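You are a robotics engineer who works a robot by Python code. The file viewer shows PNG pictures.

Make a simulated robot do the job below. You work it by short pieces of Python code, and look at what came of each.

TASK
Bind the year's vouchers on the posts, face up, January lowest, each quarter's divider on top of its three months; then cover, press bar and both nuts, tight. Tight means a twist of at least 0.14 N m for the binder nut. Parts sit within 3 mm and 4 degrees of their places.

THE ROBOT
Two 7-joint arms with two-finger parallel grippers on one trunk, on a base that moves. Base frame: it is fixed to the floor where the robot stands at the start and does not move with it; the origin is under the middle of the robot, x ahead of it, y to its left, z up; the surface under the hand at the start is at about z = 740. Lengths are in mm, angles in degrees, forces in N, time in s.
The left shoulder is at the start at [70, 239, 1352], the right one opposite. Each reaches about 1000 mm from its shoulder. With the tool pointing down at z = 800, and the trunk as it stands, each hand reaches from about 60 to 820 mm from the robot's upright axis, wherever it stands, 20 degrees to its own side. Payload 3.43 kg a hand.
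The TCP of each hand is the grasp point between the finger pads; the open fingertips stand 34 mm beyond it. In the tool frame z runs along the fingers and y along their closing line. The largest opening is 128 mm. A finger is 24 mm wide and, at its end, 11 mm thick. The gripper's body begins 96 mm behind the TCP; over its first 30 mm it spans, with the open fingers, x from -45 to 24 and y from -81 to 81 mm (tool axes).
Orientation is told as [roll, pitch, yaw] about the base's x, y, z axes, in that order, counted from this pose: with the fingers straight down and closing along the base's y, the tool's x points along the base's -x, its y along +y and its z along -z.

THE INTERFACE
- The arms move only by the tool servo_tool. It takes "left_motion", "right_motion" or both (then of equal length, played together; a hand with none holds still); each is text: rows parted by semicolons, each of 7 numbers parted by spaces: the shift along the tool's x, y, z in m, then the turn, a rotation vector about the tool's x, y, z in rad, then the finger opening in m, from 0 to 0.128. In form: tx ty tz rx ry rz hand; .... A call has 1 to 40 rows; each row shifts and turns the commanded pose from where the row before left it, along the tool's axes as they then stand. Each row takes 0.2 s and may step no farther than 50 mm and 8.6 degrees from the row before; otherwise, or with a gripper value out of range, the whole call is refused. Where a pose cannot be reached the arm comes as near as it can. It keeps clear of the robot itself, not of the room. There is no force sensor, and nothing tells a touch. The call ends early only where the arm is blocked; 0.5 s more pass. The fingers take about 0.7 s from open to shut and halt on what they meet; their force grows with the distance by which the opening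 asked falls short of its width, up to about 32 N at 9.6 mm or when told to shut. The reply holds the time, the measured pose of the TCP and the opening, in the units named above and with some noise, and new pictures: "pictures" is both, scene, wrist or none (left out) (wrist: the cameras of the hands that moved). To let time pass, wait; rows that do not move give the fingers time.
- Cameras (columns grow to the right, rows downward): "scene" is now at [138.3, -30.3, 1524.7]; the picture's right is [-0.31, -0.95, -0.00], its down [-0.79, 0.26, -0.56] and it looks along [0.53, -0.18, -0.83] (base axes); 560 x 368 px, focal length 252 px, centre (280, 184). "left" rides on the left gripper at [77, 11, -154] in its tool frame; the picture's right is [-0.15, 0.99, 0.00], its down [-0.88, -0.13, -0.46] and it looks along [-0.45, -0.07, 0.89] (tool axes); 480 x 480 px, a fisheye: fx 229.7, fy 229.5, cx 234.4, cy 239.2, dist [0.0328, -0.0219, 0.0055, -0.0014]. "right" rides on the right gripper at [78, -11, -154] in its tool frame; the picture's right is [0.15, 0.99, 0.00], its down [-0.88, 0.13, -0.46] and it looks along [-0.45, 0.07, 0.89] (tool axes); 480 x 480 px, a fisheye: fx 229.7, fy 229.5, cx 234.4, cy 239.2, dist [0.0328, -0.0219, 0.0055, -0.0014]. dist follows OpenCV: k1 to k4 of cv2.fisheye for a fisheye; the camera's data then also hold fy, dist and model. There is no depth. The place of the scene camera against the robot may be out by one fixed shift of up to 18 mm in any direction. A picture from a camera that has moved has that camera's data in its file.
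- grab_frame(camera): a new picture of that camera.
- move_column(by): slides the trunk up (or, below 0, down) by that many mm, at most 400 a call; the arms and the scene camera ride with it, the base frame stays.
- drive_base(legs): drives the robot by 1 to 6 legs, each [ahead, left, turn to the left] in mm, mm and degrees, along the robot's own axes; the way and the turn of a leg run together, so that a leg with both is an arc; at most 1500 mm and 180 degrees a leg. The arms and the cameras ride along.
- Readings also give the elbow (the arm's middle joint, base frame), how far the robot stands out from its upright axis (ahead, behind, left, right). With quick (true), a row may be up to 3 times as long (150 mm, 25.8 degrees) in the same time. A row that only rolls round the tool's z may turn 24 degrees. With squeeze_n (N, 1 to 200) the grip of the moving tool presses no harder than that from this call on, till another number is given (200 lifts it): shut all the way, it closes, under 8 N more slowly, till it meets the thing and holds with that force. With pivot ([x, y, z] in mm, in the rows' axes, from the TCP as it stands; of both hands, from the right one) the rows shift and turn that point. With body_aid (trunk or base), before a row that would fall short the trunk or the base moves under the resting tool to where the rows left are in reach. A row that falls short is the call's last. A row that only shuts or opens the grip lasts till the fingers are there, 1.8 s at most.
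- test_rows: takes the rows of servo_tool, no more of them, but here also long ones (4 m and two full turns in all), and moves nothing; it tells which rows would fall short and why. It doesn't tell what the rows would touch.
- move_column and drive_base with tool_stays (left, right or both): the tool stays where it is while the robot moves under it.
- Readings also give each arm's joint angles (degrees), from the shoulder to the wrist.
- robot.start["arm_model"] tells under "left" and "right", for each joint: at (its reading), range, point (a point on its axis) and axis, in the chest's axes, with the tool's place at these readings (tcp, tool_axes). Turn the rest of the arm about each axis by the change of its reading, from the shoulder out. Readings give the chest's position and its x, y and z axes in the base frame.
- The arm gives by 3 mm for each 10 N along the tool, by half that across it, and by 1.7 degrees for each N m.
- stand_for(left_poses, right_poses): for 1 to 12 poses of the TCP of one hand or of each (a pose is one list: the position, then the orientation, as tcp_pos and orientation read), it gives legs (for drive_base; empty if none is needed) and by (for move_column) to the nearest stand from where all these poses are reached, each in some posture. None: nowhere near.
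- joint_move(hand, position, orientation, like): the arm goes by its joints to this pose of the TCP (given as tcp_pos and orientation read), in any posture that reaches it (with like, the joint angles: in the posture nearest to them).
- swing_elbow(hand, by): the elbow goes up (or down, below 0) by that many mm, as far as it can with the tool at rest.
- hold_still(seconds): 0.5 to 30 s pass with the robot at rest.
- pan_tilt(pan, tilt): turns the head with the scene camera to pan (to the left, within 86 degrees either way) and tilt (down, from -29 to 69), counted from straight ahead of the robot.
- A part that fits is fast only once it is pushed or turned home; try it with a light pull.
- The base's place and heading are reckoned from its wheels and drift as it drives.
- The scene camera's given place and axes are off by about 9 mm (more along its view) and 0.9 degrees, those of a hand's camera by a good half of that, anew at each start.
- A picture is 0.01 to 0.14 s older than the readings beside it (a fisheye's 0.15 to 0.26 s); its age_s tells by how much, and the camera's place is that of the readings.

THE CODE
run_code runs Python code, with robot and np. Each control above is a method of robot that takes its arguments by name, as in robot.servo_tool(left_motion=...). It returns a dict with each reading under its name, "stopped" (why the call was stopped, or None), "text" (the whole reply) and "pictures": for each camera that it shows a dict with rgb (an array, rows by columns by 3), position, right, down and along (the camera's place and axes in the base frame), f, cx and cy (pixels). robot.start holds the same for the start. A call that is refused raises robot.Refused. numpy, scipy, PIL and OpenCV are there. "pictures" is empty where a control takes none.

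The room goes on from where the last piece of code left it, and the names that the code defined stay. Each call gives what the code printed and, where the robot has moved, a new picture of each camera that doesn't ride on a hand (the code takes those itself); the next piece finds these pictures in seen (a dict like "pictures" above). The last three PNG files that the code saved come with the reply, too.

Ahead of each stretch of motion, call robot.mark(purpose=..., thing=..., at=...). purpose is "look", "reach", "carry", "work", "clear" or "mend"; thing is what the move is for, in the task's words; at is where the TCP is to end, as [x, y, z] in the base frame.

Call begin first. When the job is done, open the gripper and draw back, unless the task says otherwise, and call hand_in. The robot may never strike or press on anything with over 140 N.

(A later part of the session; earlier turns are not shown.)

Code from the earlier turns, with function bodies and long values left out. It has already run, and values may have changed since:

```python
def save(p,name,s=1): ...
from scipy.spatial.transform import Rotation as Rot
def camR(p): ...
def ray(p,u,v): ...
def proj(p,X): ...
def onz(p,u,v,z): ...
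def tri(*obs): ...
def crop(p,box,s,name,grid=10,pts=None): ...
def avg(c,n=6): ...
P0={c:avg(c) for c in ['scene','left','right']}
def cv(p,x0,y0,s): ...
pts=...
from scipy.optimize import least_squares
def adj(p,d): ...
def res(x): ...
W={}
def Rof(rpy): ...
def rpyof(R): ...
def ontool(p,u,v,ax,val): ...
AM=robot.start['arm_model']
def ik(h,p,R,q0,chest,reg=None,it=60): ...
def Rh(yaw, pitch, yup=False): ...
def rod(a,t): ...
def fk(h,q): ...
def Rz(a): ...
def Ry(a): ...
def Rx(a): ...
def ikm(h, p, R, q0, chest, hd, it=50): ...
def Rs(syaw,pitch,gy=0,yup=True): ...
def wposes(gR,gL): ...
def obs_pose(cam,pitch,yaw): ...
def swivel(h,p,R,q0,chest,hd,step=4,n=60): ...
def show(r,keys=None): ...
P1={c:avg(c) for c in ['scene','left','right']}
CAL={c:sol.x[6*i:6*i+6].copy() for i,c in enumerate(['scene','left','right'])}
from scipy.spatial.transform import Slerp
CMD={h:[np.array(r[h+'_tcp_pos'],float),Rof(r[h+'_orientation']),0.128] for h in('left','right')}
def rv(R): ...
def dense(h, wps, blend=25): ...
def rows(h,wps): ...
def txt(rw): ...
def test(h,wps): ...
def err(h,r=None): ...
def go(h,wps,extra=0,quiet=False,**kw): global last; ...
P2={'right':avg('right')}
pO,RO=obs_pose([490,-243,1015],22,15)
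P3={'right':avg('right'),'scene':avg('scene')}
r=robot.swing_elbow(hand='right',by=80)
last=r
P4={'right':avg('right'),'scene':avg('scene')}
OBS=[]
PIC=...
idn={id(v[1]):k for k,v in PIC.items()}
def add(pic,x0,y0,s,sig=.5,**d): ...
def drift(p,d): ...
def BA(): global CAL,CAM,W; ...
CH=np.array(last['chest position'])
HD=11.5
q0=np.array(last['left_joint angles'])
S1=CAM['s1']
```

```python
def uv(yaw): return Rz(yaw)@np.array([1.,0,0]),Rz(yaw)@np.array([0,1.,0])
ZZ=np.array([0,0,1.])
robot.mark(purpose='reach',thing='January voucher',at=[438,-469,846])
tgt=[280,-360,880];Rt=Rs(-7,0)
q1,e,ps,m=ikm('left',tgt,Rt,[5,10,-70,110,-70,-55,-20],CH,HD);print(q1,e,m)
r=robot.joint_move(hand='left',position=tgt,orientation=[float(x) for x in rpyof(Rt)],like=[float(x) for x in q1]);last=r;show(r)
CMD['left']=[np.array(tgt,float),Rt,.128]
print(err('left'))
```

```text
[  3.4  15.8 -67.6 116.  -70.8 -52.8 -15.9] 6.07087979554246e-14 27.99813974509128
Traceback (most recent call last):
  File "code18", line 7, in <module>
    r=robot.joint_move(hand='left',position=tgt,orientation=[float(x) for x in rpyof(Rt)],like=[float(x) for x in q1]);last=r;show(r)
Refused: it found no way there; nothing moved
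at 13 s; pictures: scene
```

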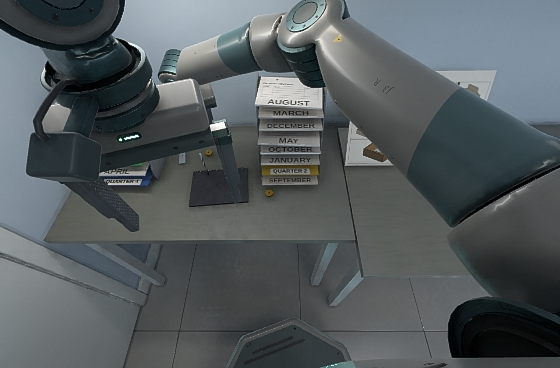

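```python
def jpath(h,qa,qb,n=13):
    B=Rz(HD);out=[fk(h,qa+(qb-qa)*s) for s in np.linspace(0,1,n)]
    T=np.array([B@o[0]+CH for o in out]);a,b=T[0],T[-1];u=(b-a)/np.linalg.norm(b-a)
    s=np.clip((T-a)@u,0,np.linalg.norm(b-a));dev=np.linalg.norm(T-a-np.outer(s,u),axis=1).max()
    return T,dev,np.array([B@o[2][3]+CH for o in out])
best=[]
for tgt in([280,-360,880],[300,-420,870],[280,-300,900],[300,-380,940],[340,-440,870]):
    q1,e,ps,m=ikm('left',tgt,Rt,[5,10,-70,110,-70,-55,-20],CH,HD)
    for q,m,ps in swivel('left',tgt,Rt,q1,CH,HD)[::5]:
        T,dev,E=jpath('left',q0,q);print(tgt,q.round(),round(m),'elb',ps[3].round(),'dev',round(dev),'xmax',T[:,0].max().round(),'ymin',T[:,1].min().round())
```

```text
elb [-177.  -81.  832.] dev 316 xmax 311.0 ymin -597.0
[280, -360, 880] [  5.  17. -70. 116. -70. -55. -15.] 28 elb [-122.  -40.  840.] dev 291 xmax 309.0 ymin -582.0
[280, -360, 880] [ 15.  19. -82. 116. -68. -66. -10.] 28 elb [-62. -11. 857.] dev 267 xmax 310.0 ymin -565.0
[280, -360, 880] [ 25.  19. -93. 116. -64. -77.  -5.] 28 elb [ -2.   4. 882.] dev 244 xmax 314.0 ymin -548.0
[280, -360, 880] [  35.   18. -105.  116.  -60.  -88.    1.] 27 elb [ 58.   5. 912.] dev 223 xmax 318.0 ymin -530.0
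[280, -360, 880] [  45.   14. -116.  116.  -55.  -98.    7.] 17 elb [114.  -7. 948.] dev 205 xmax 323.0 ymin -513.0
[280, -360, 880] [  53.    9. -127.  116.  -48. -107.   15.] 8 elb [163. -32. 987.] dev 189 xmax 331.0 ymin -496.0
[300, -420, 870] [ -27.  -22.  -28.  107.   29.   -1. -150.] 1 elb [-268. -340.  894.] dev 418 xmax 353.0 ymin -624.0
[300, -420, 870] [ -27.  -22.  -28.  107.   15.   -1. -136.] 1 elb [-268. -339.  893.] dev 418 xmax 352.0 ymin -626.0
[300, -420, 870] [ -27.  -21.  -28.  107.    1.   -1. -121.] 2 elb [-267. -337.  893.] dev 417 xmax 350.0 ymin -628.0
[300, -420, 870] [ -27.  -21.  -28.  107.  -13.   -1. -107.] 2 elb [-267. -336.  892.] dev 417 xmax 349.0 ymin -631.0
[300, -420, 870] [-27. -21. -28. 107. -27.  -1. -93.] 2 elb [-267. -334.  891.] dev 417 xmax 348.0 ymin -634.0
[300, -420, 870] [-26. -21. -29. 107. -41.  -1. -79.] 2 elb [-267. -333.  890.] dev 417 xmax 347.0 ymin -639.0
[300, -420, 870] [-26. -20. -29. 107. -55.  -2. -64.] 3 elb [-266. -330.  888.] dev 417 xmax 346.0 ymin -644.0
[300, -420, 870] [-26. -19. -30. 107. -68.  -3. -50.] 4 elb [-265. -323.  885.] dev 415 xmax 346.0 ymin -650.0
[300, -420, 870] [-23. -16. -33. 107. -80.  -8. -36.] 7 elb [-260. -299.  872.] dev 408 xmax 343.0 ymin -654.0
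[300, -420, 870] [-17.  -8. -42. 107. -81. -20. -28.] 15 elb [-236. -241.  848.] dev 384 xmax 337.0 ymin -652.0
[300, -420, 870] [-10.  -1. -51. 107. -79. -33. -23.] 22 elb [-197. -182.  832.] dev 355 xmax 332.0 ymin -644.0
[300, -420, 870] [ -1.   5. -62. 107. -76. -45. -18.] 28 elb [-147. -132.  827.] dev 324 xmax 329.0 ymin -630.0
[300, -420, 870] [  8.   9. -73. 107. -72. -57. -14.] 32 elb [-91. -93. 834.] dev 293 xmax 327.0 ymin -615.0
[300, -420, 870] [ 18.  11. -84. 107. -68. -69.  -9.] 34 elb [-30. -67. 852.] dev 264 xmax 327.0 ymin -597.0
[300, -420, 870] [ 28.  11. -96. 107. -63. -79.  -4.] 34 elb [ 30. -55. 878.] dev 237 xmax 331.0 ymin -578.0
[300, -420, 870] [  37.    9. -107.  107.  -57.  -90.    2.] 25 elb [ 88. -56. 911.] dev 213 xmax 337.0 ymin -560.0
[300, -420, 870] [  46.    5. -117.  107.  -50.  -99.   10.] 16 elb [140. -71. 950.] dev 193 xmax 342.0 ymin -542.0
[300, -420, 870] [  54.    0. -127.  107.  -42. -108.   18.] 7 elb [182. -98. 992.] dev 175 xmax 351.0 ymin -525.0
[300, -420, 870] [  61.   -6. -136.  107.  -32. -115.   28.] 0 elb [ 214. -135. 1034.] dev 158 xmax 360.0 ymin -507.0
[280, -300, 900] [ -30.  -23.  -12.  123.   53.  -22. -168.] 0 elb [-285. -343.  902.] dev 426 xmax 347.0 ymin -595.0
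[280, -300, 900] [ -29.  -17.  -16.  123.   42.  -17. -154.] 6 elb [-290. -308.  886.] dev 409 xmax 341.0 ymin -586.0
[280, -300, 900] [ -28.  -14.  -19.  123.   29.  -14. -139.] 9 elb [-291. -282.  876.] dev 397 xmax 336.0 ymin -584.0
[280, -300, 900] [ -27.  -11.  -21.  123.   16.  -13. -124.] 12 elb [-291. -262.  869.] dev 389 xmax 332.0 ymin -583.0
[280, -300, 900] [ -26.   -8.  -23.  123.    3.  -12. -110.] 15 elb [-289. -245.  863.] dev 381 xmax 329.0 ymin -584.0
[280, -300, 900] [-25.  -6. -25. 123. -10. -12. -95.] 17 elb [-287. -228.  858.] dev 375 xmax 326.0 ymin -585.0
[280, -300, 900] [-23.  -4. -27. 123. -23. -13. -81.] 19 elb [-284. -210.  854.] dev 368 xmax 323.0 ymin -587.0
[280, -300, 900] [-22.  -1. -30. 123. -36. -16. -66.] 21 elb [-278. -187.  848.] dev 360 xmax 321.0 ymin -588.0
[280, -300, 900] [-19.   3. -34. 123. -48. -20. -52.] 21 elb [-267. -156.  843.] dev 349 xmax 318.0 ymin -589.0
[280, -300, 900] [-15.   9. -40. 123. -58. -26. -38.] 21 elb [-247. -113.  838.] dev 334 xmax 315.0 ymin -586.0
[280, -300, 900] [ -9.  15. -48. 123. -63. -36. -28.] 21 elb [-212.  -60.  839.] dev 315 xmax 312.0 ymin -578.0
[280, -300, 900] [ -0.  21. -59. 123. -65. -47. -20.] 21 elb [-164.  -12.  847.] dev 295 xmax 309.0 ymin -565.0
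[280, -300, 900] [  9.  25. -71. 123. -65. -58. -14.] 21 elb [-111.   26.  863.] dev 275 xmax 308.0 ymin -549.0
[280, -300, 900] [ 19.  27. -83. 123. -64. -68.  -8.] 21 elb [-54.  51. 885.] dev 255 xmax 310.0 ymin -532.0
[280, -300, 900] [ 30.  28. -95. 123. -62. -78.  -3.] 21 elb [  3.  64. 913.] dev 236 xmax 313.0 ymin -514.0
[280, -300, 900] [  40.   26. -108.  123.  -59.  -88.    3.] 21 elb [ 60.  64. 945.] dev 219 xmax 317.0 ymin -495.0
[280, -300, 900] [  49.   22. -119.  123.  -55.  -98.    9.] 17 elb [115.  50. 980.] dev 204 xmax 321.0 ymin -478.0
[280, -300, 900] [  58.   16. -130.  123.  -49. -108.   17.] 7 elb [ 165.   23. 1018.] dev 191 xmax 327.0 ymin -462.0
[300, -380, 940] [ -28.  -23.  -27.  121.    7.  -15. -128.] 0 elb [-270. -347.  899.] dev 425 xmax 335.0 ymin -608.0
[300, -380, 940] [ -26.  -20.  -29.  121.   -6.  -15. -113.] 3 elb [-268. -328.  888.] dev 417 xmax 332.0 ymin -609.0
[300, -380, 940] [-25. -17. -31. 121. -19. -16. -98.] 6 elb [-264. -309.  878.] dev 410 xmax 329.0 ymin -611.0
[300, -380, 940] [-23. -14. -34. 121. -32. -18. -83.] 9 elb [-258. -286.  866.] dev 402 xmax 326.0 ymin -613.0
[300, -380, 940] [-20. -10. -37. 121. -43. -21. -69.] 13 elb [-247. -255.  854.] dev 391 xmax 323.0 ymin -616.0
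[300, -380, 940] [-15.  -5. -43. 121. -53. -28. -55.] 18 elb [-226. -213.  840.] dev 376 xmax 320.0 ymin -618.0
[300, -380, 940] [ -9.   2. -50. 121. -59. -37. -43.] 23 elb [-191. -161.  830.] dev 354 xmax 317.0 ymin -615.0
[300, -380, 940] [ -0.   8. -59. 121. -61. -48. -34.] 23 elb [-143. -109.  829.] dev 328 xmax 315.0 ymin -606.0
[300, -380, 940] [  9.  12. -69. 121. -62. -59. -27.] 23 elb [-86. -66. 839.] dev 300 xmax 314.0 ymin -594.0
[300, -380, 940] [ 19.  15. -80. 121. -60. -70. -20.] 23 elb [-25. -35. 861.] dev 272 xmax 315.0 ymin -579.0
[300, -380, 940] [ 30.  15. -92. 121. -57. -81. -13.] 23 elb [ 36. -18. 891.] dev 245 xmax 316.0 ymin -562.0
[300, -380, 940] [  40.   14. -103.  121.  -54.  -91.   -6.] 23 elb [ 95. -14. 930.] dev 220 xmax 317.0 ymin -546.0
[300, -380, 940] [  50.   11. -113.  121.  -49. -101.    2.] 14 elb [149. -25. 974.] dev 198 xmax 322.0 ymin -529.0
[300, -380, 940] [  59.    6. -123.  121.  -42. -110.   11.] 5 elb [ 194.  -49. 1021.] dev 178 xmax 328.0 ymin -513.0
[340, -440, 870] [-21. -23. -29. 102. -74.  -4. -46.] 0 elb [-225. -340.  883.] dev 433 xmax 381.0 ymin -671.0
[340, -440, 870] [-17. -18. -34. 102. -82. -11. -33.] 5 elb [-215. -303.  864.] dev 419 xmax 376.0 ymin -674.0
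[340, -440, 870] [-11. -10. -44. 102. -80. -24. -26.] 13 elb [-186. -243.  841.] dev 391 xmax 371.0 ymin -669.0
[340, -440, 870] [ -3.  -3. -54. 102. -77. -36. -21.] 20 elb [-145. -188.  830.] dev 358 xmax 366.0 ymin -658.0
[340, -440, 870] [  6.   2. -64. 102. -73. -48. -16.] 25 elb [ -94. -141.  831.] dev 325 xmax 364.0 ymin -643.0
[340, -440, 870] [ 15.   6. -76. 102. -68. -60. -11.] 29 elb [ -38. -106.  844.] dev 292 xmax 363.0 ymin -625.0
[340, -440, 870] [ 25.   7. -87. 102. -63. -71.  -6.] 30 elb [ 20. -84. 868.] dev 261 xmax 363.0 ymin -606.0
[340, -440, 870] [ 34.   7. -98. 102. -57. -81.   0.] 30 elb [ 76. -76. 900.] dev 232 xmax 365.0 ymin -586.0
[340, -440, 870] [  43.    4. -109.  102.  -50.  -91.    7.] 24 elb [129. -81. 938.] dev 206 xmax 371.0 ymin -566.0
[340, -440, 870] [  52.    1. -120.  102.  -42.  -99.   15.] 16 elb [173. -99. 981.] dev 183 xmax 377.0 ymin -547.0
[340, -440, 870] [  60.   -5. -129.  102.  -33. -106.   25.] 9 elb [ 208. -129. 1025.] dev 162 xmax 384.0 ymin -527.0
[340, -440, 870] [  66.  -11. -138.  102.  -23. -111.   35.] 4 elb [ 231. -167. 1068.] dev 142 xmax 393.0 ymin -508.0
[340, -440, 870] [  72.  -18. -146.  102.  -12. -115.   46.] 0 elb [ 243. -211. 1106.] dev 123 xmax 400.0 ymin -488.0
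at 13 s; pictures: none, as the robot has not moved
```

```python
tgt=np.array([330,-440,865.]);p0=CMD['left'][0]
q1,e,ps,m=ikm('left',tgt,Rt,[5,10,-70,110,-70,-55,-20],CH,HD);print(q1.round(),m)
sl=Slerp([0,1],Rot.from_matrix([CMD['left'][1],Rt]));cand=[]
for s in(.35,.5):
  for off in([0,0,0],[0,0,40]):
    pmid=p0+(tgt-p0)*s+off;Rmid=sl(s).as_matrix()
    qa,e,ps,m=ikm('left',pmid,Rmid,(q0+q1)/2,CH,HD)
    if e>1:continue
    for q,m,ps in swivel('left',pmid,Rmid,qa,CH,HD)[::3]:
        Ta,da,Ea=jpath('left',q0,q);Tb,db,Eb=jpath('left',q,q1)
        if m>8:cand.append((max(da,db)+.3*(np.abs(q-q0).max()+np.abs(q1-q).max()),s,pmid,Rmid,q,da,db,m,np.r_[Ta,Tb],np.r_[Ea,Eb]))
cand.sort(key=lambda c:c[0])
for c in cand[:4]:print(c[1],c[2],c[4].round(),round(c[5]),round(c[6]),round(c[7]))
c=cand[0];print(np.c_[c[8],c[9]].round())
```

```text
[ 10.   5. -71. 102. -71. -55. -13.] 27.84984637779832
0.35 [ 224.1 -332.5 1096.7] [107.  -3. -95. 133. -96. 106. -76.] 67 323 9
0.35 [ 224.1 -332.5 1096.7] [ 113.   -4. -100.  133.  -95.   98.  -75.] 61 329 11
0.35 [ 224.1 -332.5 1096.7] [ 120.   -6. -105.  133.  -93.   90.  -74.] 56 336 11
0.35 [ 224.1 -332.5 1096.7] [ 127.   -8. -109.  133.  -91.   81.  -74.] 50 345 11
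[[ 163. -270. 1163.    8. -111. 1654.]
 [ 147. -264. 1146.   38. -110. 1640.]
 [ 136. -257. 1133.   67. -109. 1625.]
 [ 131. -250. 1123.   94. -109. 1607.]
 [ 131. -246. 1114.  120. -108. 1587.]
 [ 136. -245. 1107.  144. -108. 1566.]
 [ 145. -248. 1101.  166. -108. 1542.]
 [ 157. -255. 1096.  187. -109. 1518.]
 [ 170. -266. 1092.  205. -109. 1491.]
 [ 184. -280. 1090.  222. -110. 1464.]
 [ 198. -297. 1090.  236. -111. 1436.]
 [ 212. -315. 1092.  249. -113. 1406.]
 [ 224. -332. 1097.  259. -115. 1376.]
 [ 224. -332. 1097.  259. -115. 1376.]
 [ 180. -389. 1044.  270. -107. 1319.]
 [ 133. -450. 1020.  275. -101. 1260.]
 [  93. -511. 1023.  271.  -97. 1202.]
 [  72. -566. 1048.  259.  -94. 1144.]
 [  74. -609. 1084.  239.  -93. 1088.]
 [ 102. -635. 1119.  212.  -93. 1035.]
 [ 151. -644. 1140.  178.  -95.  987.]
 [ 213. -632. 1138.  137.  -98.  943.]
 [ 274. -603. 1107.   91. -102.  906.]
 [ 322. -558. 1046.   41. -107.  875.]
 [ 343. -502.  962.  -14. -112.  852.]
 [ 330. -440.  865.  -71. -118.  836.]]
at 13 s; pictures: none, as the robot has not moved
```

```python
from scipy.optimize import minimize
rgL=np.array(AM['left']['range'])
psR=fk('right',np.array(last['right_joint angles']))[2]@Rz(HD).T+CH
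armR=np.r_[np.linspace(psR[1],psR[3],8),np.linspace(psR[3],psR[5],8),np.linspace(psR[5],pO,5),[[490,-243,1015]]]
def cost(q):
    Ta,da,Ea=jpath('left',q0,q,7);Tb,db,Eb=jpath('left',q,q1,7);T=np.r_[Ta,Tb]
    L=np.linalg.norm(np.diff(T,axis=0),axis=1).sum()
    d=np.linalg.norm(T[:,None]-armR[None],axis=2).min()
    return L+3*max(0,da-120)+3*max(0,db-120)+5*max(0,T[:,0].max()-335)+5*max(0,200-d)+2*(np.abs(q-q0).max()+np.abs(q1-q).max())+.5*(np.abs(q-q0).sum()+np.abs(q1-q).sum())+20*np.maximum(0,10-np.minimum(q-rgL[:,0],rgL[:,1]-q)).sum()+5*max(0,860-T[:,2].min())
bs=None
for s in(.4,.65):
    o=minimize(cost,q0+(q1-q0)*s+np.array([0,15,0,0,0,0,0]),method='Powell',options=dict(maxfev=1500,xtol=.5,ftol=1e-3))
    if bs is None or o.fun<bs.fun:bs=o
qm=bs.x;Ta,da,Ea=jpath('left',q0,qm,7);Tb,db,Eb=jpath('left',qm,q1,7);print(qm.round(),bs.fun,da,db)
print(np.c_[np.r_[Ta,Tb],np.r_[Ea,Eb]].round());Rmid=Rz(HD)@fk('left',qm)[1];print(Rmid)
```

```text
[  59.   37. -102.  125.  -70.  -11.  -60.] 1095.8516843364819 81.74693720212316 64.10711474478683
[[ 163. -270. 1163.    8. -111. 1654.]
 [ 171. -328. 1117.  104.  -50. 1589.]
 [ 175. -382. 1089.  174.    7. 1494.]
 [ 185. -421. 1072.  209.   55. 1381.]
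 [ 204. -438. 1054.  206.   96. 1262.]
 [ 226. -429. 1023.  167.  127. 1153.]
 [ 239. -396.  974.   97.  151. 1064.]
 [ 239. -396.  974.   97.  151. 1064.]
 [ 263. -427.  974.   92.  113. 1012.]
 [ 286. -449.  971.   77.   72.  963.]
 [ 308. -460.  962.   51.   28.  918.]
 [ 325. -461.  942.   17.  -19.  881.]
 [ 334. -453.  910.  -25.  -68.  853.]
 [ 330. -440.  865.  -71. -118.  836.]]
[[-0.  -1.   0.3]
 [-0.1 -0.3 -1. ]
 [ 1.  -0.1 -0.1]]
at 13 s; pictures: none, as the robot has not moved
```

```python
def jm(h,p,R,q):
    global last
    r=robot.joint_move(hand=h,position=[float(x) for x in p],orientation=[float(x) for x in rpyof(R)],like=[float(x) for x in q]);last=r;show(r,[h])
    CMD[h]=[np.array(p,float),R,CMD[h][2]];print(err(h))
    if r['stopped']:raise RuntimeError(r['text'])
robot.mark(purpose='reach',thing='January voucher',at=[438,-469,846])
jm('left',Ta[-1],Rmid,qm)
jm('left',tgt,Rt,q1)
a,b=uv(-7);cJ=(W['janL']+W['janR'])/2
pre=cJ-a*62;pre[2]=845.5
go('left',[(pre,Rt,18,15)],extra=2)
P5={c:avg(c) for c in('left','scene','right')}
save(P5['left'],'l.png',2.5);save(P5['scene'],'s.png',2.5)
```

```text
stopped None; time 19.0; left_tcp_pos [239.2, -394.8, 974.0]; left_orientation [-40.4, 85.5, 66.8]; left_opening 127.9; left_joint angles [57.6, 37.9, -100.8, 125.5, -67.9, -10.2, -63.5]; left_elbow [89.1, 149.7, 1058.4]; 
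(array([0.4, 1.2, 0.4]), array([-0.1, -0.1, -0.2]))
stopped None; time 23.0; left_tcp_pos [330.2, -440.6, 864.6]; left_orientation [89.9, 0.2, -97.0]; left_opening 127.9; left_joint angles [64.7, -10.3, -137.8, 102.8, -25.0, -112.8, 33.4]; left_elbow [227.8, -167.5, 1060.7]; 
(array([ 0.2, -0.6, -0.4]), array([0.2, 0.1, 0. ]))
left 7 rows t 24.4 stopped None pos [389.7, -462.8, 846.4] err [0.9 0.5 0.9] [0.1 0.1 0. ] open 18.1 q [55.3, -4.6, -122.7, 90.8, -36.4, -95.1, 23.5] elb [191.9, -135.9, 1001.1]
at 24 s; pictures: scene, l.png, s.png
```

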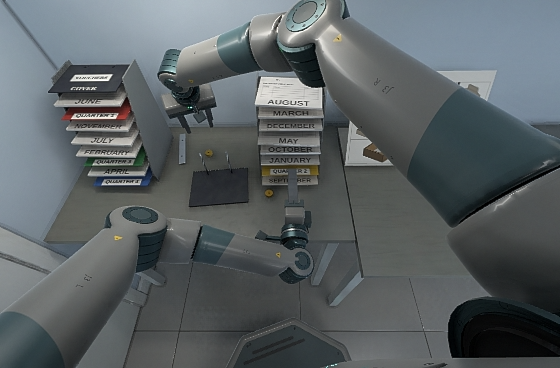

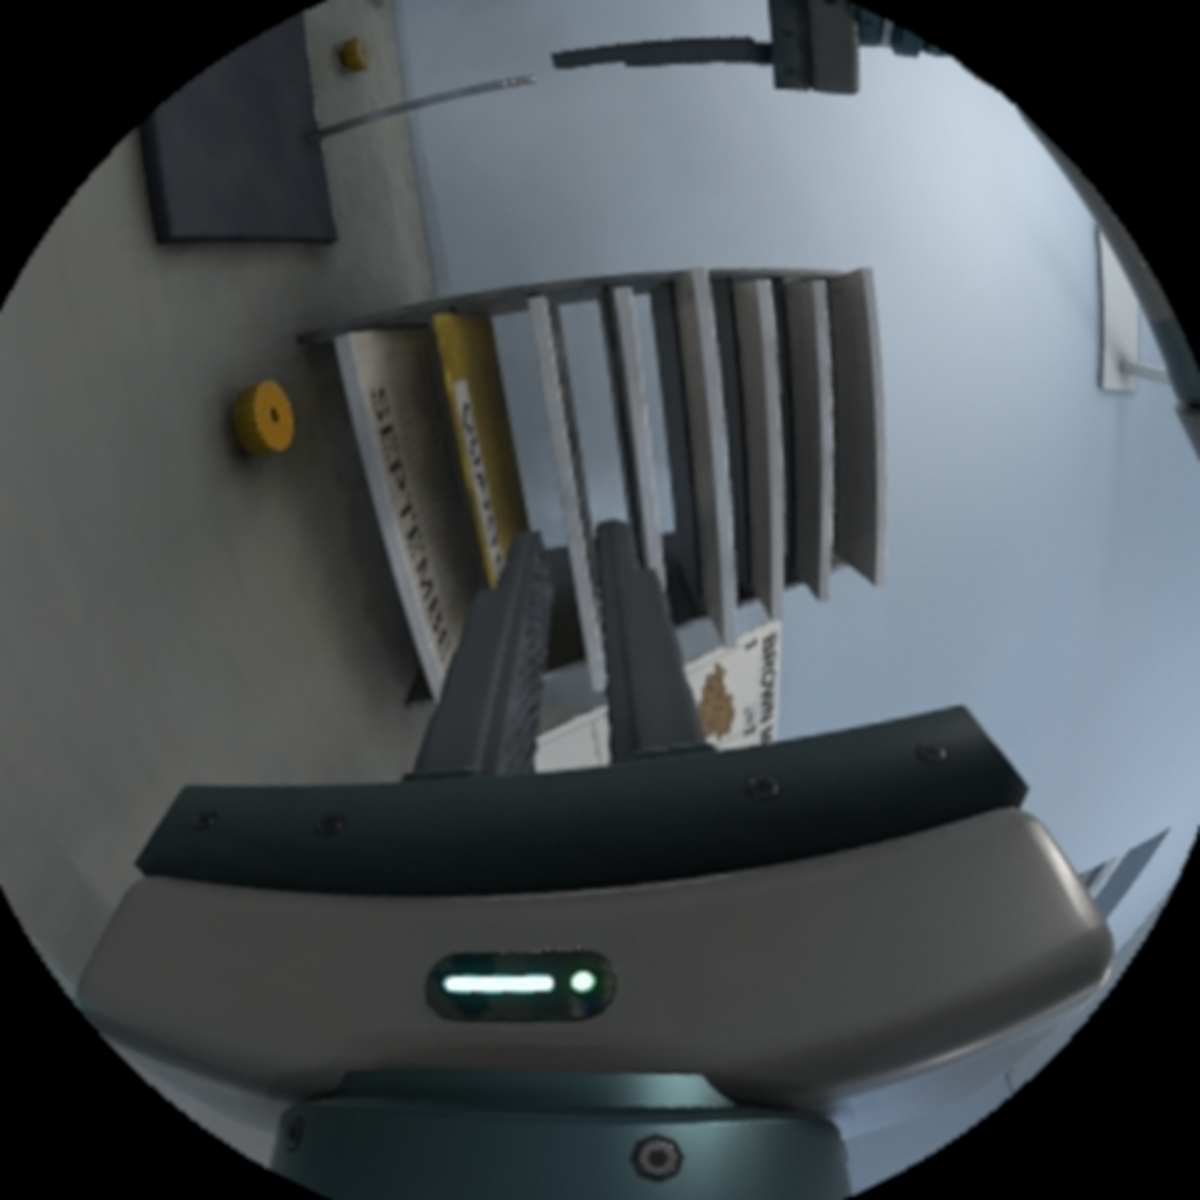

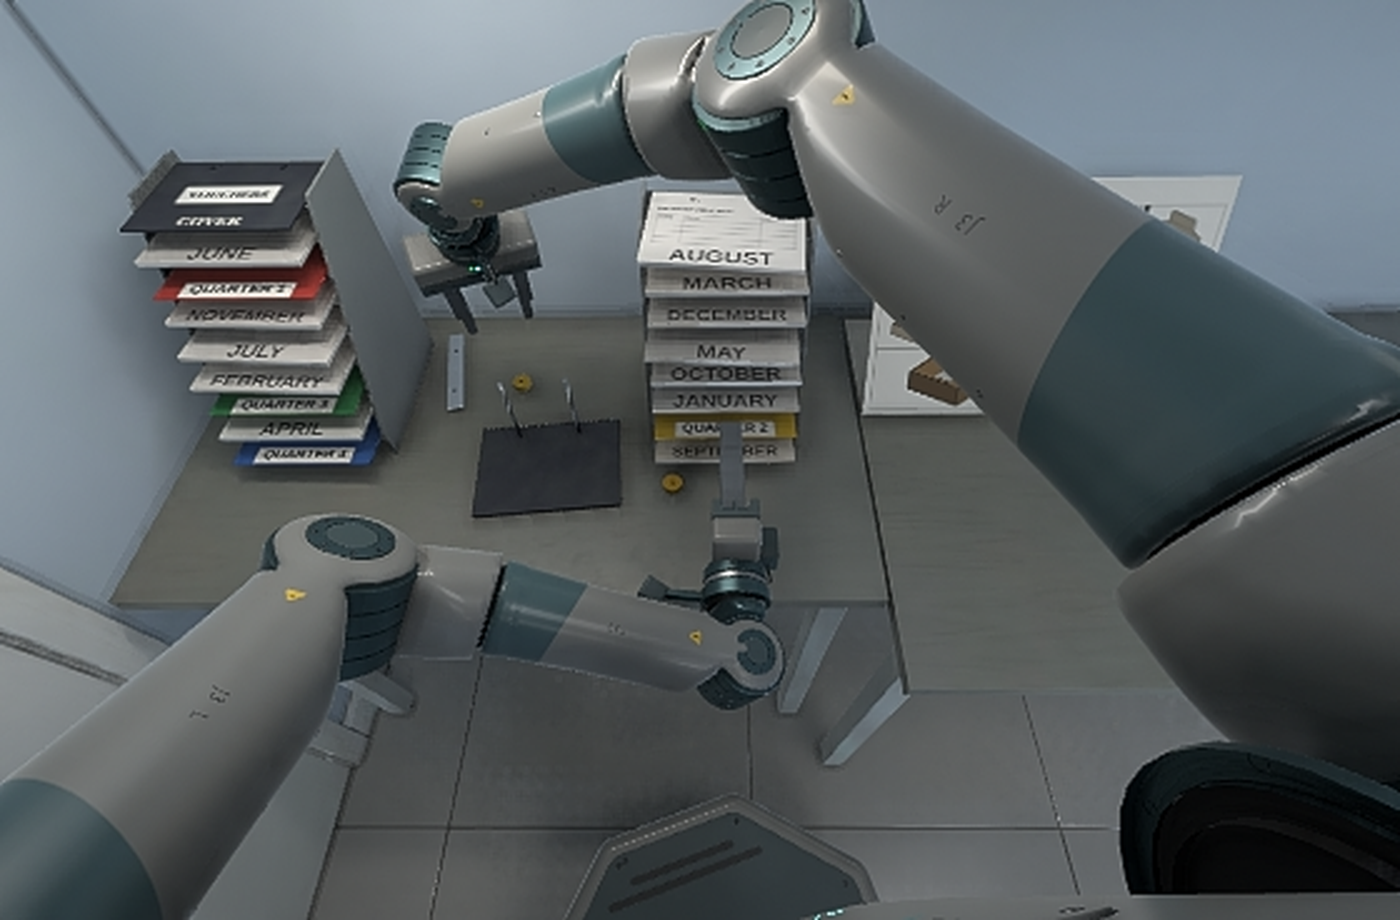

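```python
L5=adj(P5['left'],CAL['left'])
pt_,R_t=np.array(last['left_tcp_pos']),Rof(last['left_orientation'])
fing=np.array([[x,y,z] for x in(-12,12) for y in(-20,-9,9,20) for z in(34,)]+[[12,y,z] for y in(-9,9) for z in(0,-40,-80)])
pp=[W[s+e] for s in['sep','q2','jan','oct','may','dec','mar','augF'] for e in'LR']+[W[k] for k in('pRt','pRb','bFR','bBR','nB','nA')]
crop(P5['left'],(110,90,370,310),5.5,'a.png',pts=proj(L5,np.r_[pp]))
crop(P5['left'],(180,190,300,320),9,'b.png',pts=proj(L5,fing@R_t.T+pt_))
crop(P5['scene'],(35,50,200,200),8,'c.png')
```

```text
at 24 s; pictures: a.png, b.png, c.png
```

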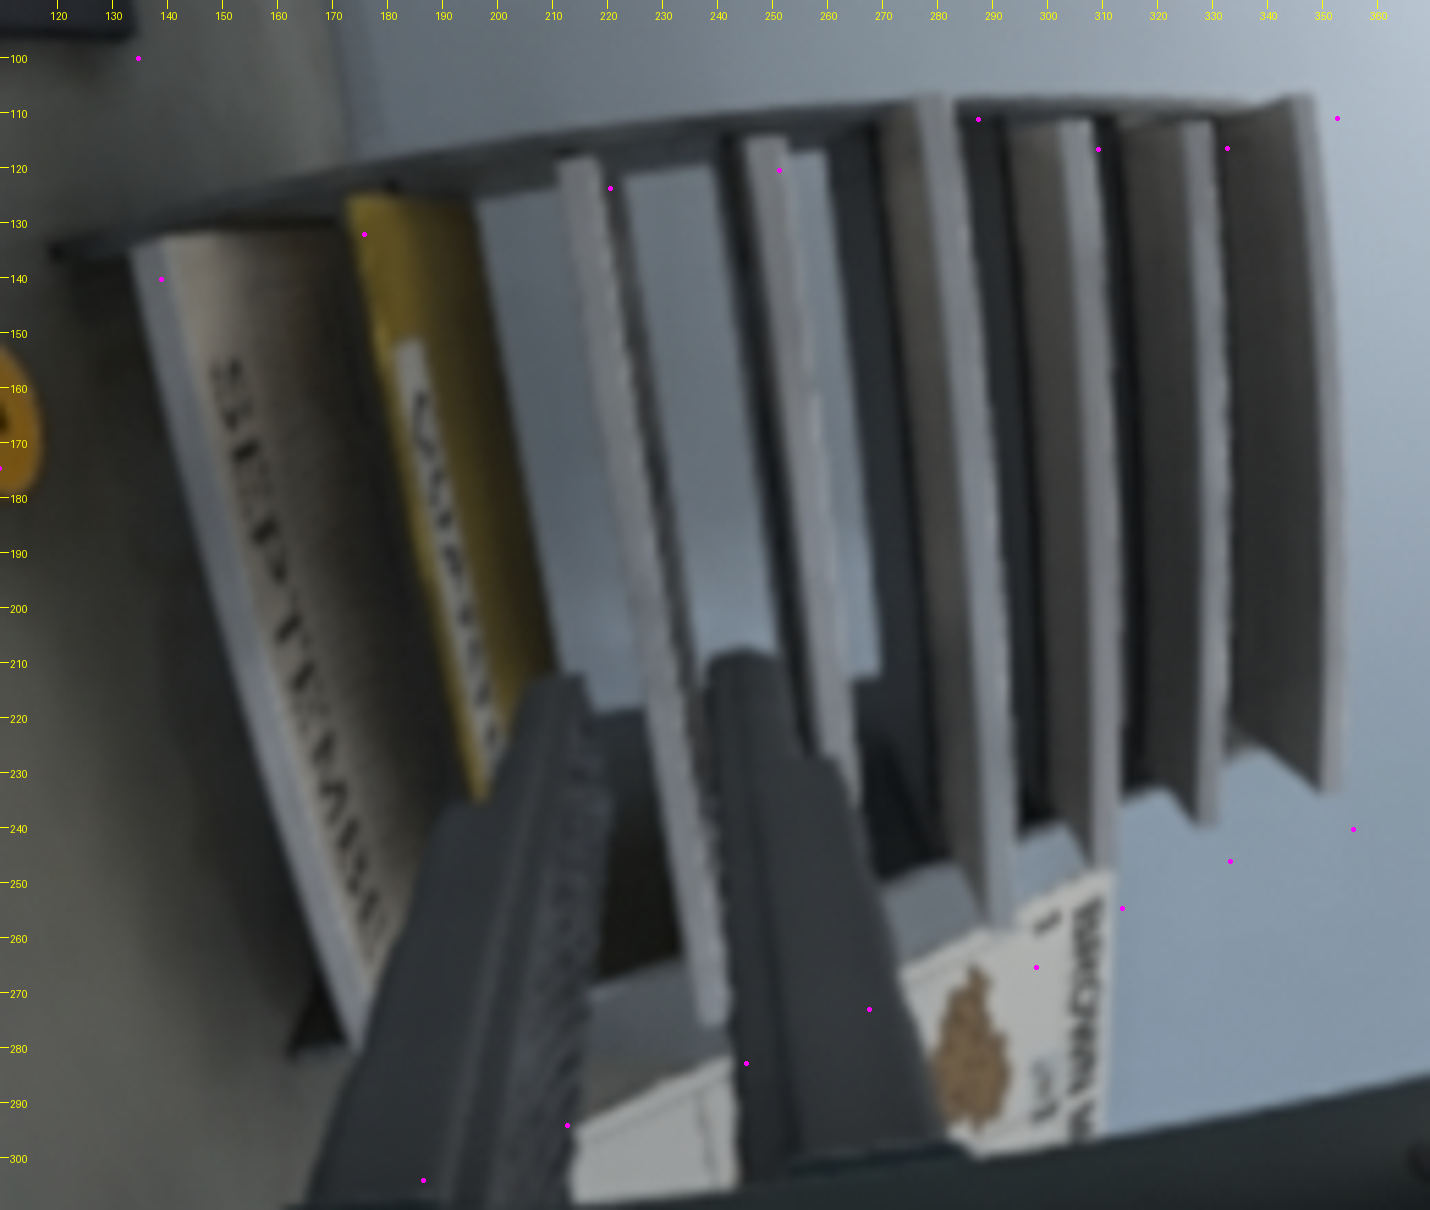

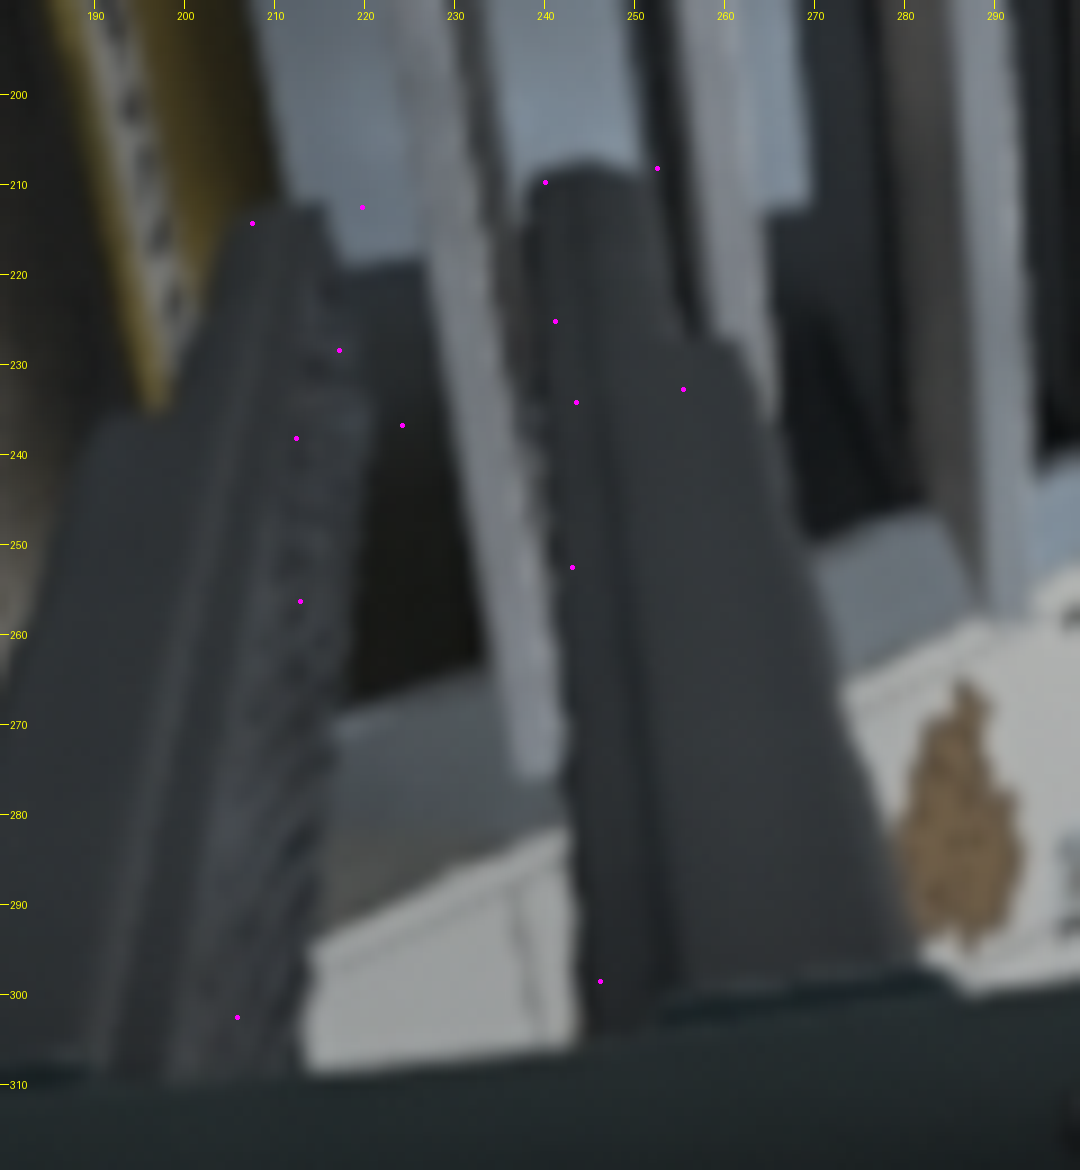

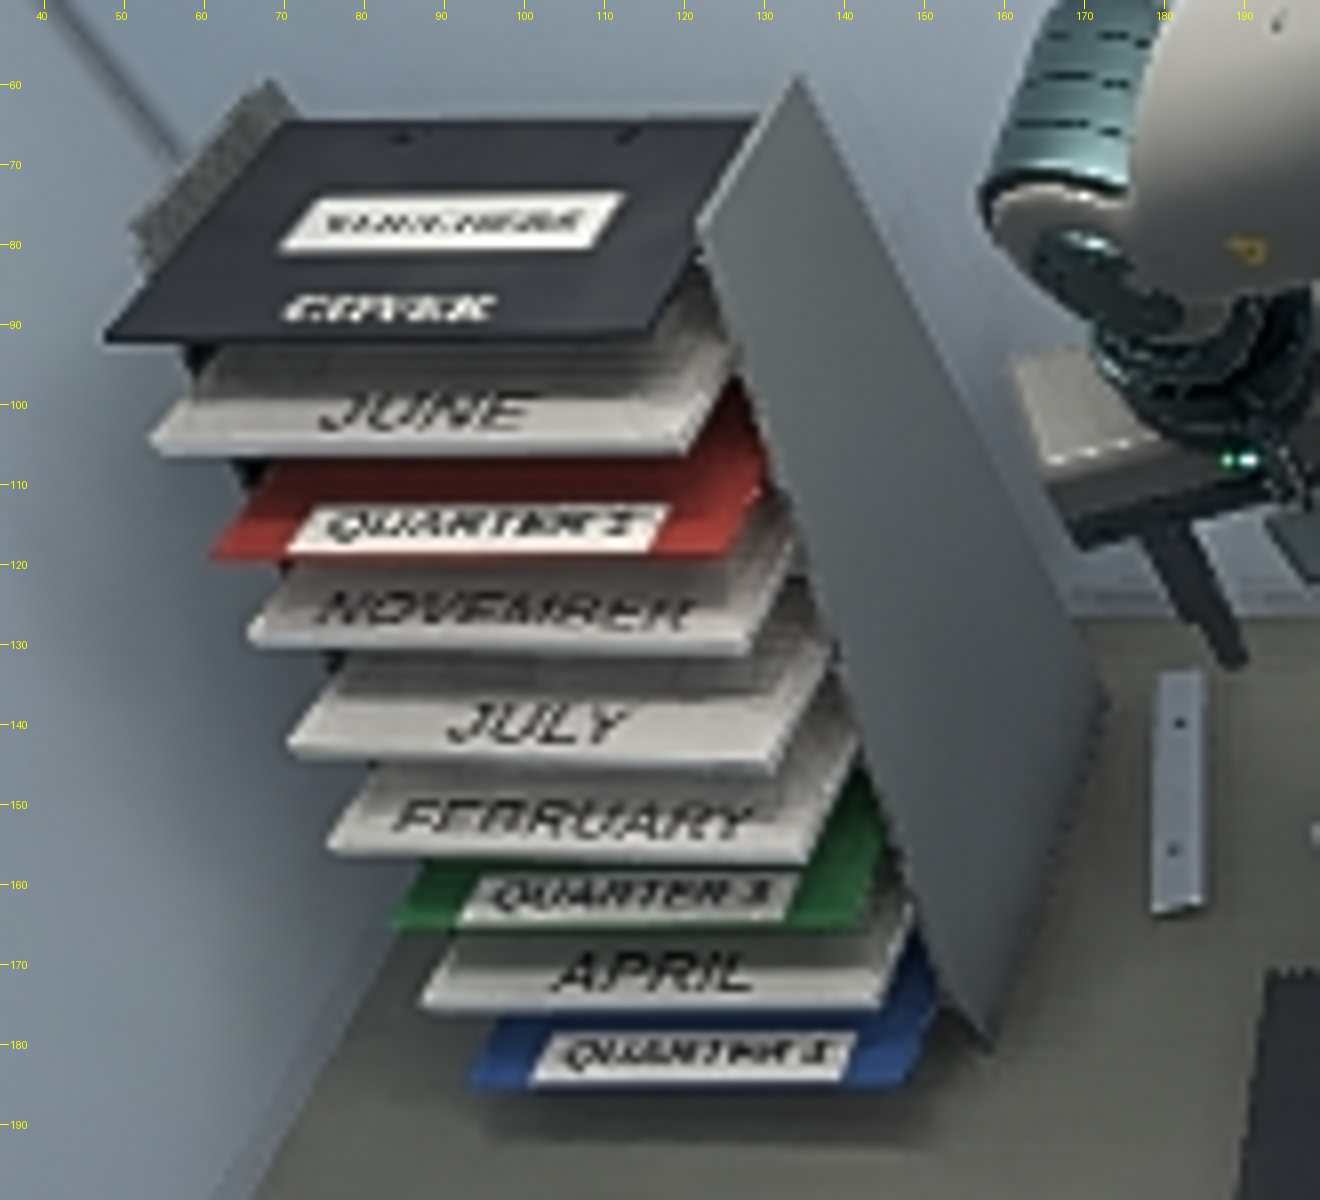

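```python
PIC['l5']=('left',P5['left'],0);PIC['s5']=('scene',P5['scene'],0)
add('l5',110,90,5.5,sepL=(166,236),q2L=(358,195),janL=(597,157),janR=(731,1024),octL=(787,136),mayL=(950,95),mayR=(1017,929),decL=(1091,119),decR=(1116,868),marL=(1213,121),marR=(1219,826),augFL=(1313,95),augFR=(1341,791))
add('l5',0,0,2.5,.8,bBR=(333,239),bFR=(168,236),pRt=(535,79),pRb=(314,135),nB=(274,415),nA=(361,54))
add('s5',35,50,8,covL=(105,335),covR=(649,334),covBL=(286,121),junL=(151,437),junR=(686,446),q1L=(209,556),q1R=(725,556),novL=(247,634),novR=(745,645),julL=(287,742),julR=(772,763),febL=(327,845),febR=(807,853),q3L=(389,927),q3R=(859,928),aprL=(421,999),aprR=(881,999),q4L=(466,1085),q4R=(906,1084),rackL_front=(988,1055),barH1=(1174,850),barH2=(1180,722))
add('l0',190,185,9,.7,junR=(203,863),q1R=(208,732),novR=(226,634))
# finger edges in the tool frame: (camera, pixel, plane normal axis, value)
FE=[]
def fe(X,Y):return(X/9+180-.5,Y/9+190-.5)
camL=dict(P5['left']);
def intool(c,d):
    base={'left':([77,11,-154],[[-.15,.99,0],[-.88,-.13,-.46],[-.45,-.07,.89]])}
    p=P5['left'];q=dict(p);q['position']=R_t.T@(p['position']-pt_)
    for k in('right','down','along'):q[k]=R_t.T@p[k]
    return adj(q,d)
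print(intool('left',np.zeros(6))['position'],np.round(camR(intool('left',np.zeros(6))).T,3).tolist())
def fres(d):
    q=intool('left',d);r=[]
    for (X,Y),x,y in[((530,215),12,9.05),((556,560),12,9.05),((577,1000),12,9.05),((370,440),-12,-9.05),((340,700),-12,-9.05),((305,1020),-12,-9.05)]:
        zz=np.linspace(-100,40,281);c=proj(q,np.c_[np.full(281,x),np.full(281,y),zz]);u,v=fe(X,Y)
        r.append((np.interp(-v,-c[:,1],c[:,0])-u)/.4)
    r.append((proj(q,[12,14.5,34])[1]-fe(585,157)[1])/.8);r.append((proj(q,[12,-12,34])[1]-fe(300,202)[1])/.8)
    return np.array(r)
print(fres(np.zeros(6)),fres(CAL['left']))
def BA(sigp=(1.2,.2)):
    global W,CAL,CAM,PD
    pk=list(PIC);cnt={}
    for o in OBS:cnt.setdefault(o[1],[]).append(o)
    nm=[k for k in cnt if len(cnt[k])>1];ci={'scene':0,'left':1,'right':2}
    Xi=np.array([W[k] if k in W else tri(*[(adj(PIC[o[0]][1],CAL[PIC[o[0]][0]]),o[2],o[3]) for o in cnt[k]])[0] for k in nm])
    grp={k:(np.array([nm.index(o[1]) for o in OBS if o[0]==k and o[1] in nm]),np.array([o[2:] for o in OBS if o[0]==k and o[1] in nm])) for k in pk}
    n0=21+6*len(pk);ix={k:i for i,k in enumerate(nm)}
    def cams(x):
        C={}
        for i,k in enumerate(pk):
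            c,p,old=PIC[k];q=adj(p,x[6*ci[c]:6*ci[c]+6]+x[21+6*i:27+6*i]);C[k]=drift(q,x[18:21]) if old else q
        return C
    def f(x):
        C=cams(x);X=x[n0:].reshape(-1,3);r=[]
        for k in pk:
            i,o=grp[k];r.append(((proj(C[k],X[i])-o[:,:2])/o[:,2:]).ravel())
        r+=[x[:6]/[10,10,12,.6,.6,.6],x[6:12]/[3,3,4,.35,.35,.35],x[12:18]/[3,3,4,.35,.35,.35],x[18:21]/[6,6,.6],x[21:n0]/np.tile(np.repeat(sigp,3),len(pk)),fres(x[6:12])]
        g=lambda k:X[ix[k]]
        zs=np.array([g(k)[2] for k in['bBL','bBR','bFL','bFR']]);r+=[(zs-zs.mean())/.5]
        r+=[(g('pLt')-g('pLb'))[:2]/.5,(g('pRt')-g('pRb'))[:2]/.5,[(g('pLt')-g('pRt'))[2]/.3,(g('pLb')[2]-zs.mean())/1.5,(g('pRb')[2]-zs.mean())/1.5,(np.linalg.norm(g('pLt')-g('pRt'))-80)/.3]]
        for s in['sep','q2','jan','oct','may','dec','mar','augF','q4','apr','q3','feb','jul','nov','q1','jun']: r.append([(g(s+'L')-g(s+'R'))[2]/.5])
        return np.concatenate(r)
    s=least_squares(f,np.r_[np.concatenate([CAL[c] for c in ci]),np.zeros(n0-18),Xi.ravel()],loss='soft_l1')
    CAL={c:s.x[6*i:6*i+6].copy() for c,i in ci.items()};CAM=cams(s.x);W=dict(zip(nm,s.x[n0:].reshape(-1,3)))
    print('cost',s.cost,'n',len(OBS),'drift',s.x[18:21]);print(np.round(s.x[:18].reshape(3,6),2).tolist())
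    PD={k:s.x[21+6*i:27+6*i] for i,k in enumerate(pk)}
    for k in pk:print(k,np.round(PD[k],2).tolist())
BA();print(fres(CAL['left']))
W['covR']=onz(CAM['s5'],649/8+34.5,334/8+49.5,W['covL'][2])
def rep():
    for k in['pLt','pRt','bBL','bBR','bFL','bFR','nA','nB','barH1','barH2','rackL_front']:print(k,W[k])
    for s in['sep','q2','jan','oct','may','dec','mar','augF','q4','apr','q3','feb','jul','nov','q1','jun','cov']:
        a,b=W[s+'L'],W[s+'R'];print(s,(a+b)/2,round(np.linalg.norm(a-b),1),round(np.degrees(np.arctan2(-(a-b)[0],(a-b)[1])),1))
rep()
for s,(X,Y) in dict(sepL=(131,245),janL=(557,160),janR=(700,1026),octL=(746,137),mayL=(917,96),mayR=(985,930),decL=(1060,120),marL=(1185,122),augFL=(1291,96),q2L=(345,197)).items():
    o,d=ray(CAM['l5'],X/5.5+109.5,Y/5.5+89.5);t=((W[s]-o)[:2]@d[:2])/(d[:2]@d[:2]);print(s,'bottom',round((o+d*t)[2],1),'thick',round(W[s][2]-(o+d*t)[2],1))
```

```text
[  77.1   11.8 -155. ] [[-0.144, 0.99, 0.002], [-0.881, -0.128, -0.456], [-0.451, -0.068, 0.89]]
[12.3 13.9 18.5 13.6 16.5 19.8 -1.8 -2.9] [ 5.1  4.7  7.2  8.4 10.6 13.1  2.6  1.4]
cost 104.1684543052784 n 275 drift [ 2.6 -0.6 -0.4]
[[-7.03, -15.09, 0.75, 0.6, -0.46, 0.18], [1.83, 0.13, -0.68, 0.25, 0.76, -0.15], [-1.33, 4.64, 8.2, 0.16, 0.45, 0.14]]
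s0 [-0.02, 0.11, 0.01, -0.05, -0.11, 0.05]
l0 [-0.16, 0.15, -0.11, -0.12, -0.15, -0.05]
r0 [0.08, 0.18, -0.08, -0.03, 0.08, 0.1]
s1 [-0.08, -0.0, 0.29, 0.0, 0.03, 0.07]
r2 [0.07, 0.32, 0.8, 0.14, -0.11, 0.01]
r4 [-0.36, -0.08, -0.27, -0.03, 0.13, -0.06]
l5 [-0.3, 0.48, -0.83, 0.05, 0.01, 0.13]
s5 [0.01, -0.23, -0.29, 0.11, 0.02, -0.11]
[-1.  -2.1 -0.6  1.1  2.6  4.3 -0.5 -1.7]
pLt [ 524.4 -197.5  856.8]
pRt [ 522.4 -277.4  856.8]
bBL [ 544.7 -143.9  746.6]
bBR [ 539.4 -332.   746.4]
bFL [ 407.3 -140.4  746.5]
bFR [ 401.4 -327.4  746.5]
nA [ 622.2 -195.5  752.4]
nB [ 421.5 -395.5  754. ]
barH1 [621.6 -99.5 748.6]
barH2 [702.2 -92.  749.1]
rackL_front [523.5 -27.9 740.2]
sep [ 427.9 -463.9  782.5] 176.0 -6.8
q2 [ 441.9 -465.9  810.7] 176.4 -6.7
jan [ 456.  -467.5  848.7] 176.1 -7.0
oct [ 469.1 -468.7  881.6] 175.0 -6.7
may [ 473.1 -463.2  914.3] 175.4 -9.9
dec [ 497.  -471.9  947.2] 175.6 -7.0
mar [ 510.1 -473.4  980.3] 174.9 -7.0
augF [ 513.8 -466.3 1012.8] 175.7 -11.9
q4 [492.4  70.8 777.4] 176.4 -6.8
apr [505.8  69.  815.5] 176.7 -6.5
q3 [519.7  67.4 843.3] 176.5 -6.5
feb [525.8  68.9 882. ] 177.6 -8.6
jul [542.2  67.7 914.2] 177.8 -9.7
nov [565.4  66.3 947.3] 177.6 -8.3
q1 [574.6  61.4 975.2] 177.0 -6.9
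jun [ 588.1   59.7 1011.7] 177.0 -6.5
cov [ 601.3   57.1 1043.5] 175.8 -7.1
sepL bottom 776.4 thick 6.1
janL bottom 841.9 thick 6.7
janR bottom 841.9 thick 6.8
octL bottom 874.6 thick 7.1
mayL bottom 907.6 thick 6.5
mayR bottom 907.3 thick 7.1
decL bottom 940.8 thick 6.5
marL bottom 973.8 thick 6.6
augFL bottom 1006.0 thick 6.7
q2L bottom 808.5 thick 2.2
at 24 s; pictures: none, as the robot has not moved
```

```python
SH={}
for s,lev,t,nmx in[('sep',0,6.5,'September voucher'),('q2',1,1.8,'Quarter 2 divider'),('jan',2,6.5,'January voucher'),('oct',3,6.5,'October voucher'),('may',4,6.5,'May voucher'),('dec',5,6.5,'December voucher'),('mar',6,6.5,'March voucher'),('augF',7,6.5,'August voucher'),
  ('q4',0,1.8,'Quarter 4 divider'),('apr',1,6.5,'April voucher'),('q3',2,1.8,'Quarter 3 divider'),('feb',3,6.5,'February voucher'),('jul',4,6.5,'July voucher'),('nov',5,6.5,'November voucher'),('q1',6,1.8,'Quarter 1 divider'),('jun',7,6.5,'June voucher'),('cov',8,3.5,'cover')]:
    a_,b_=W[s+'L'],W[s+'R'];c=(a_+b_)/2;c[2]=775.7+33*lev+t/2
    SH[s[:3]]=dict(c=c,yaw=np.degrees(np.arctan2(-(a_-b_)[0],(a_-b_)[1])),t=t,lev=lev,name=nmx)
s=SH['jan'];a,b=uv(s['yaw']);g=s['c']-13*a+[0,0,.5]
robot.mark(purpose='reach',thing=s['name'],at=list(g.round()))
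go('left',[(g-35*a,Rs(s['yaw'],0),17,20),(g,None,17,12)],extra=1)
P6={c:avg(c) for c in('left',)}
def sheet_pts(c,yaw,t):
    a,b=uv(yaw);return np.array([c+b*y+a*x+ZZ*z for x in(0,) for y in(-88,-12,12,88) for z in(-t/2,t/2)])
crop(P6['left'],(150,70,330,320),5,'a.png',pts=proj(adj(P6['left'],CAL['left']),sheet_pts(s['c'],s['yaw'],s['t'])))
```

```text
left 5 rows t 25.7 stopped None pos [443.2, -465.2, 844.6] err [ 0.1  0.7 -0.9] [ 0.   0.1 -0. ] open 17.3 q [56.6, -5.4, -120.0, 82.9, -35.1, -87.2, 25.9] elb [195.7, -140.8, 1010.9]
at 26 s; pictures: scene, a.png
```

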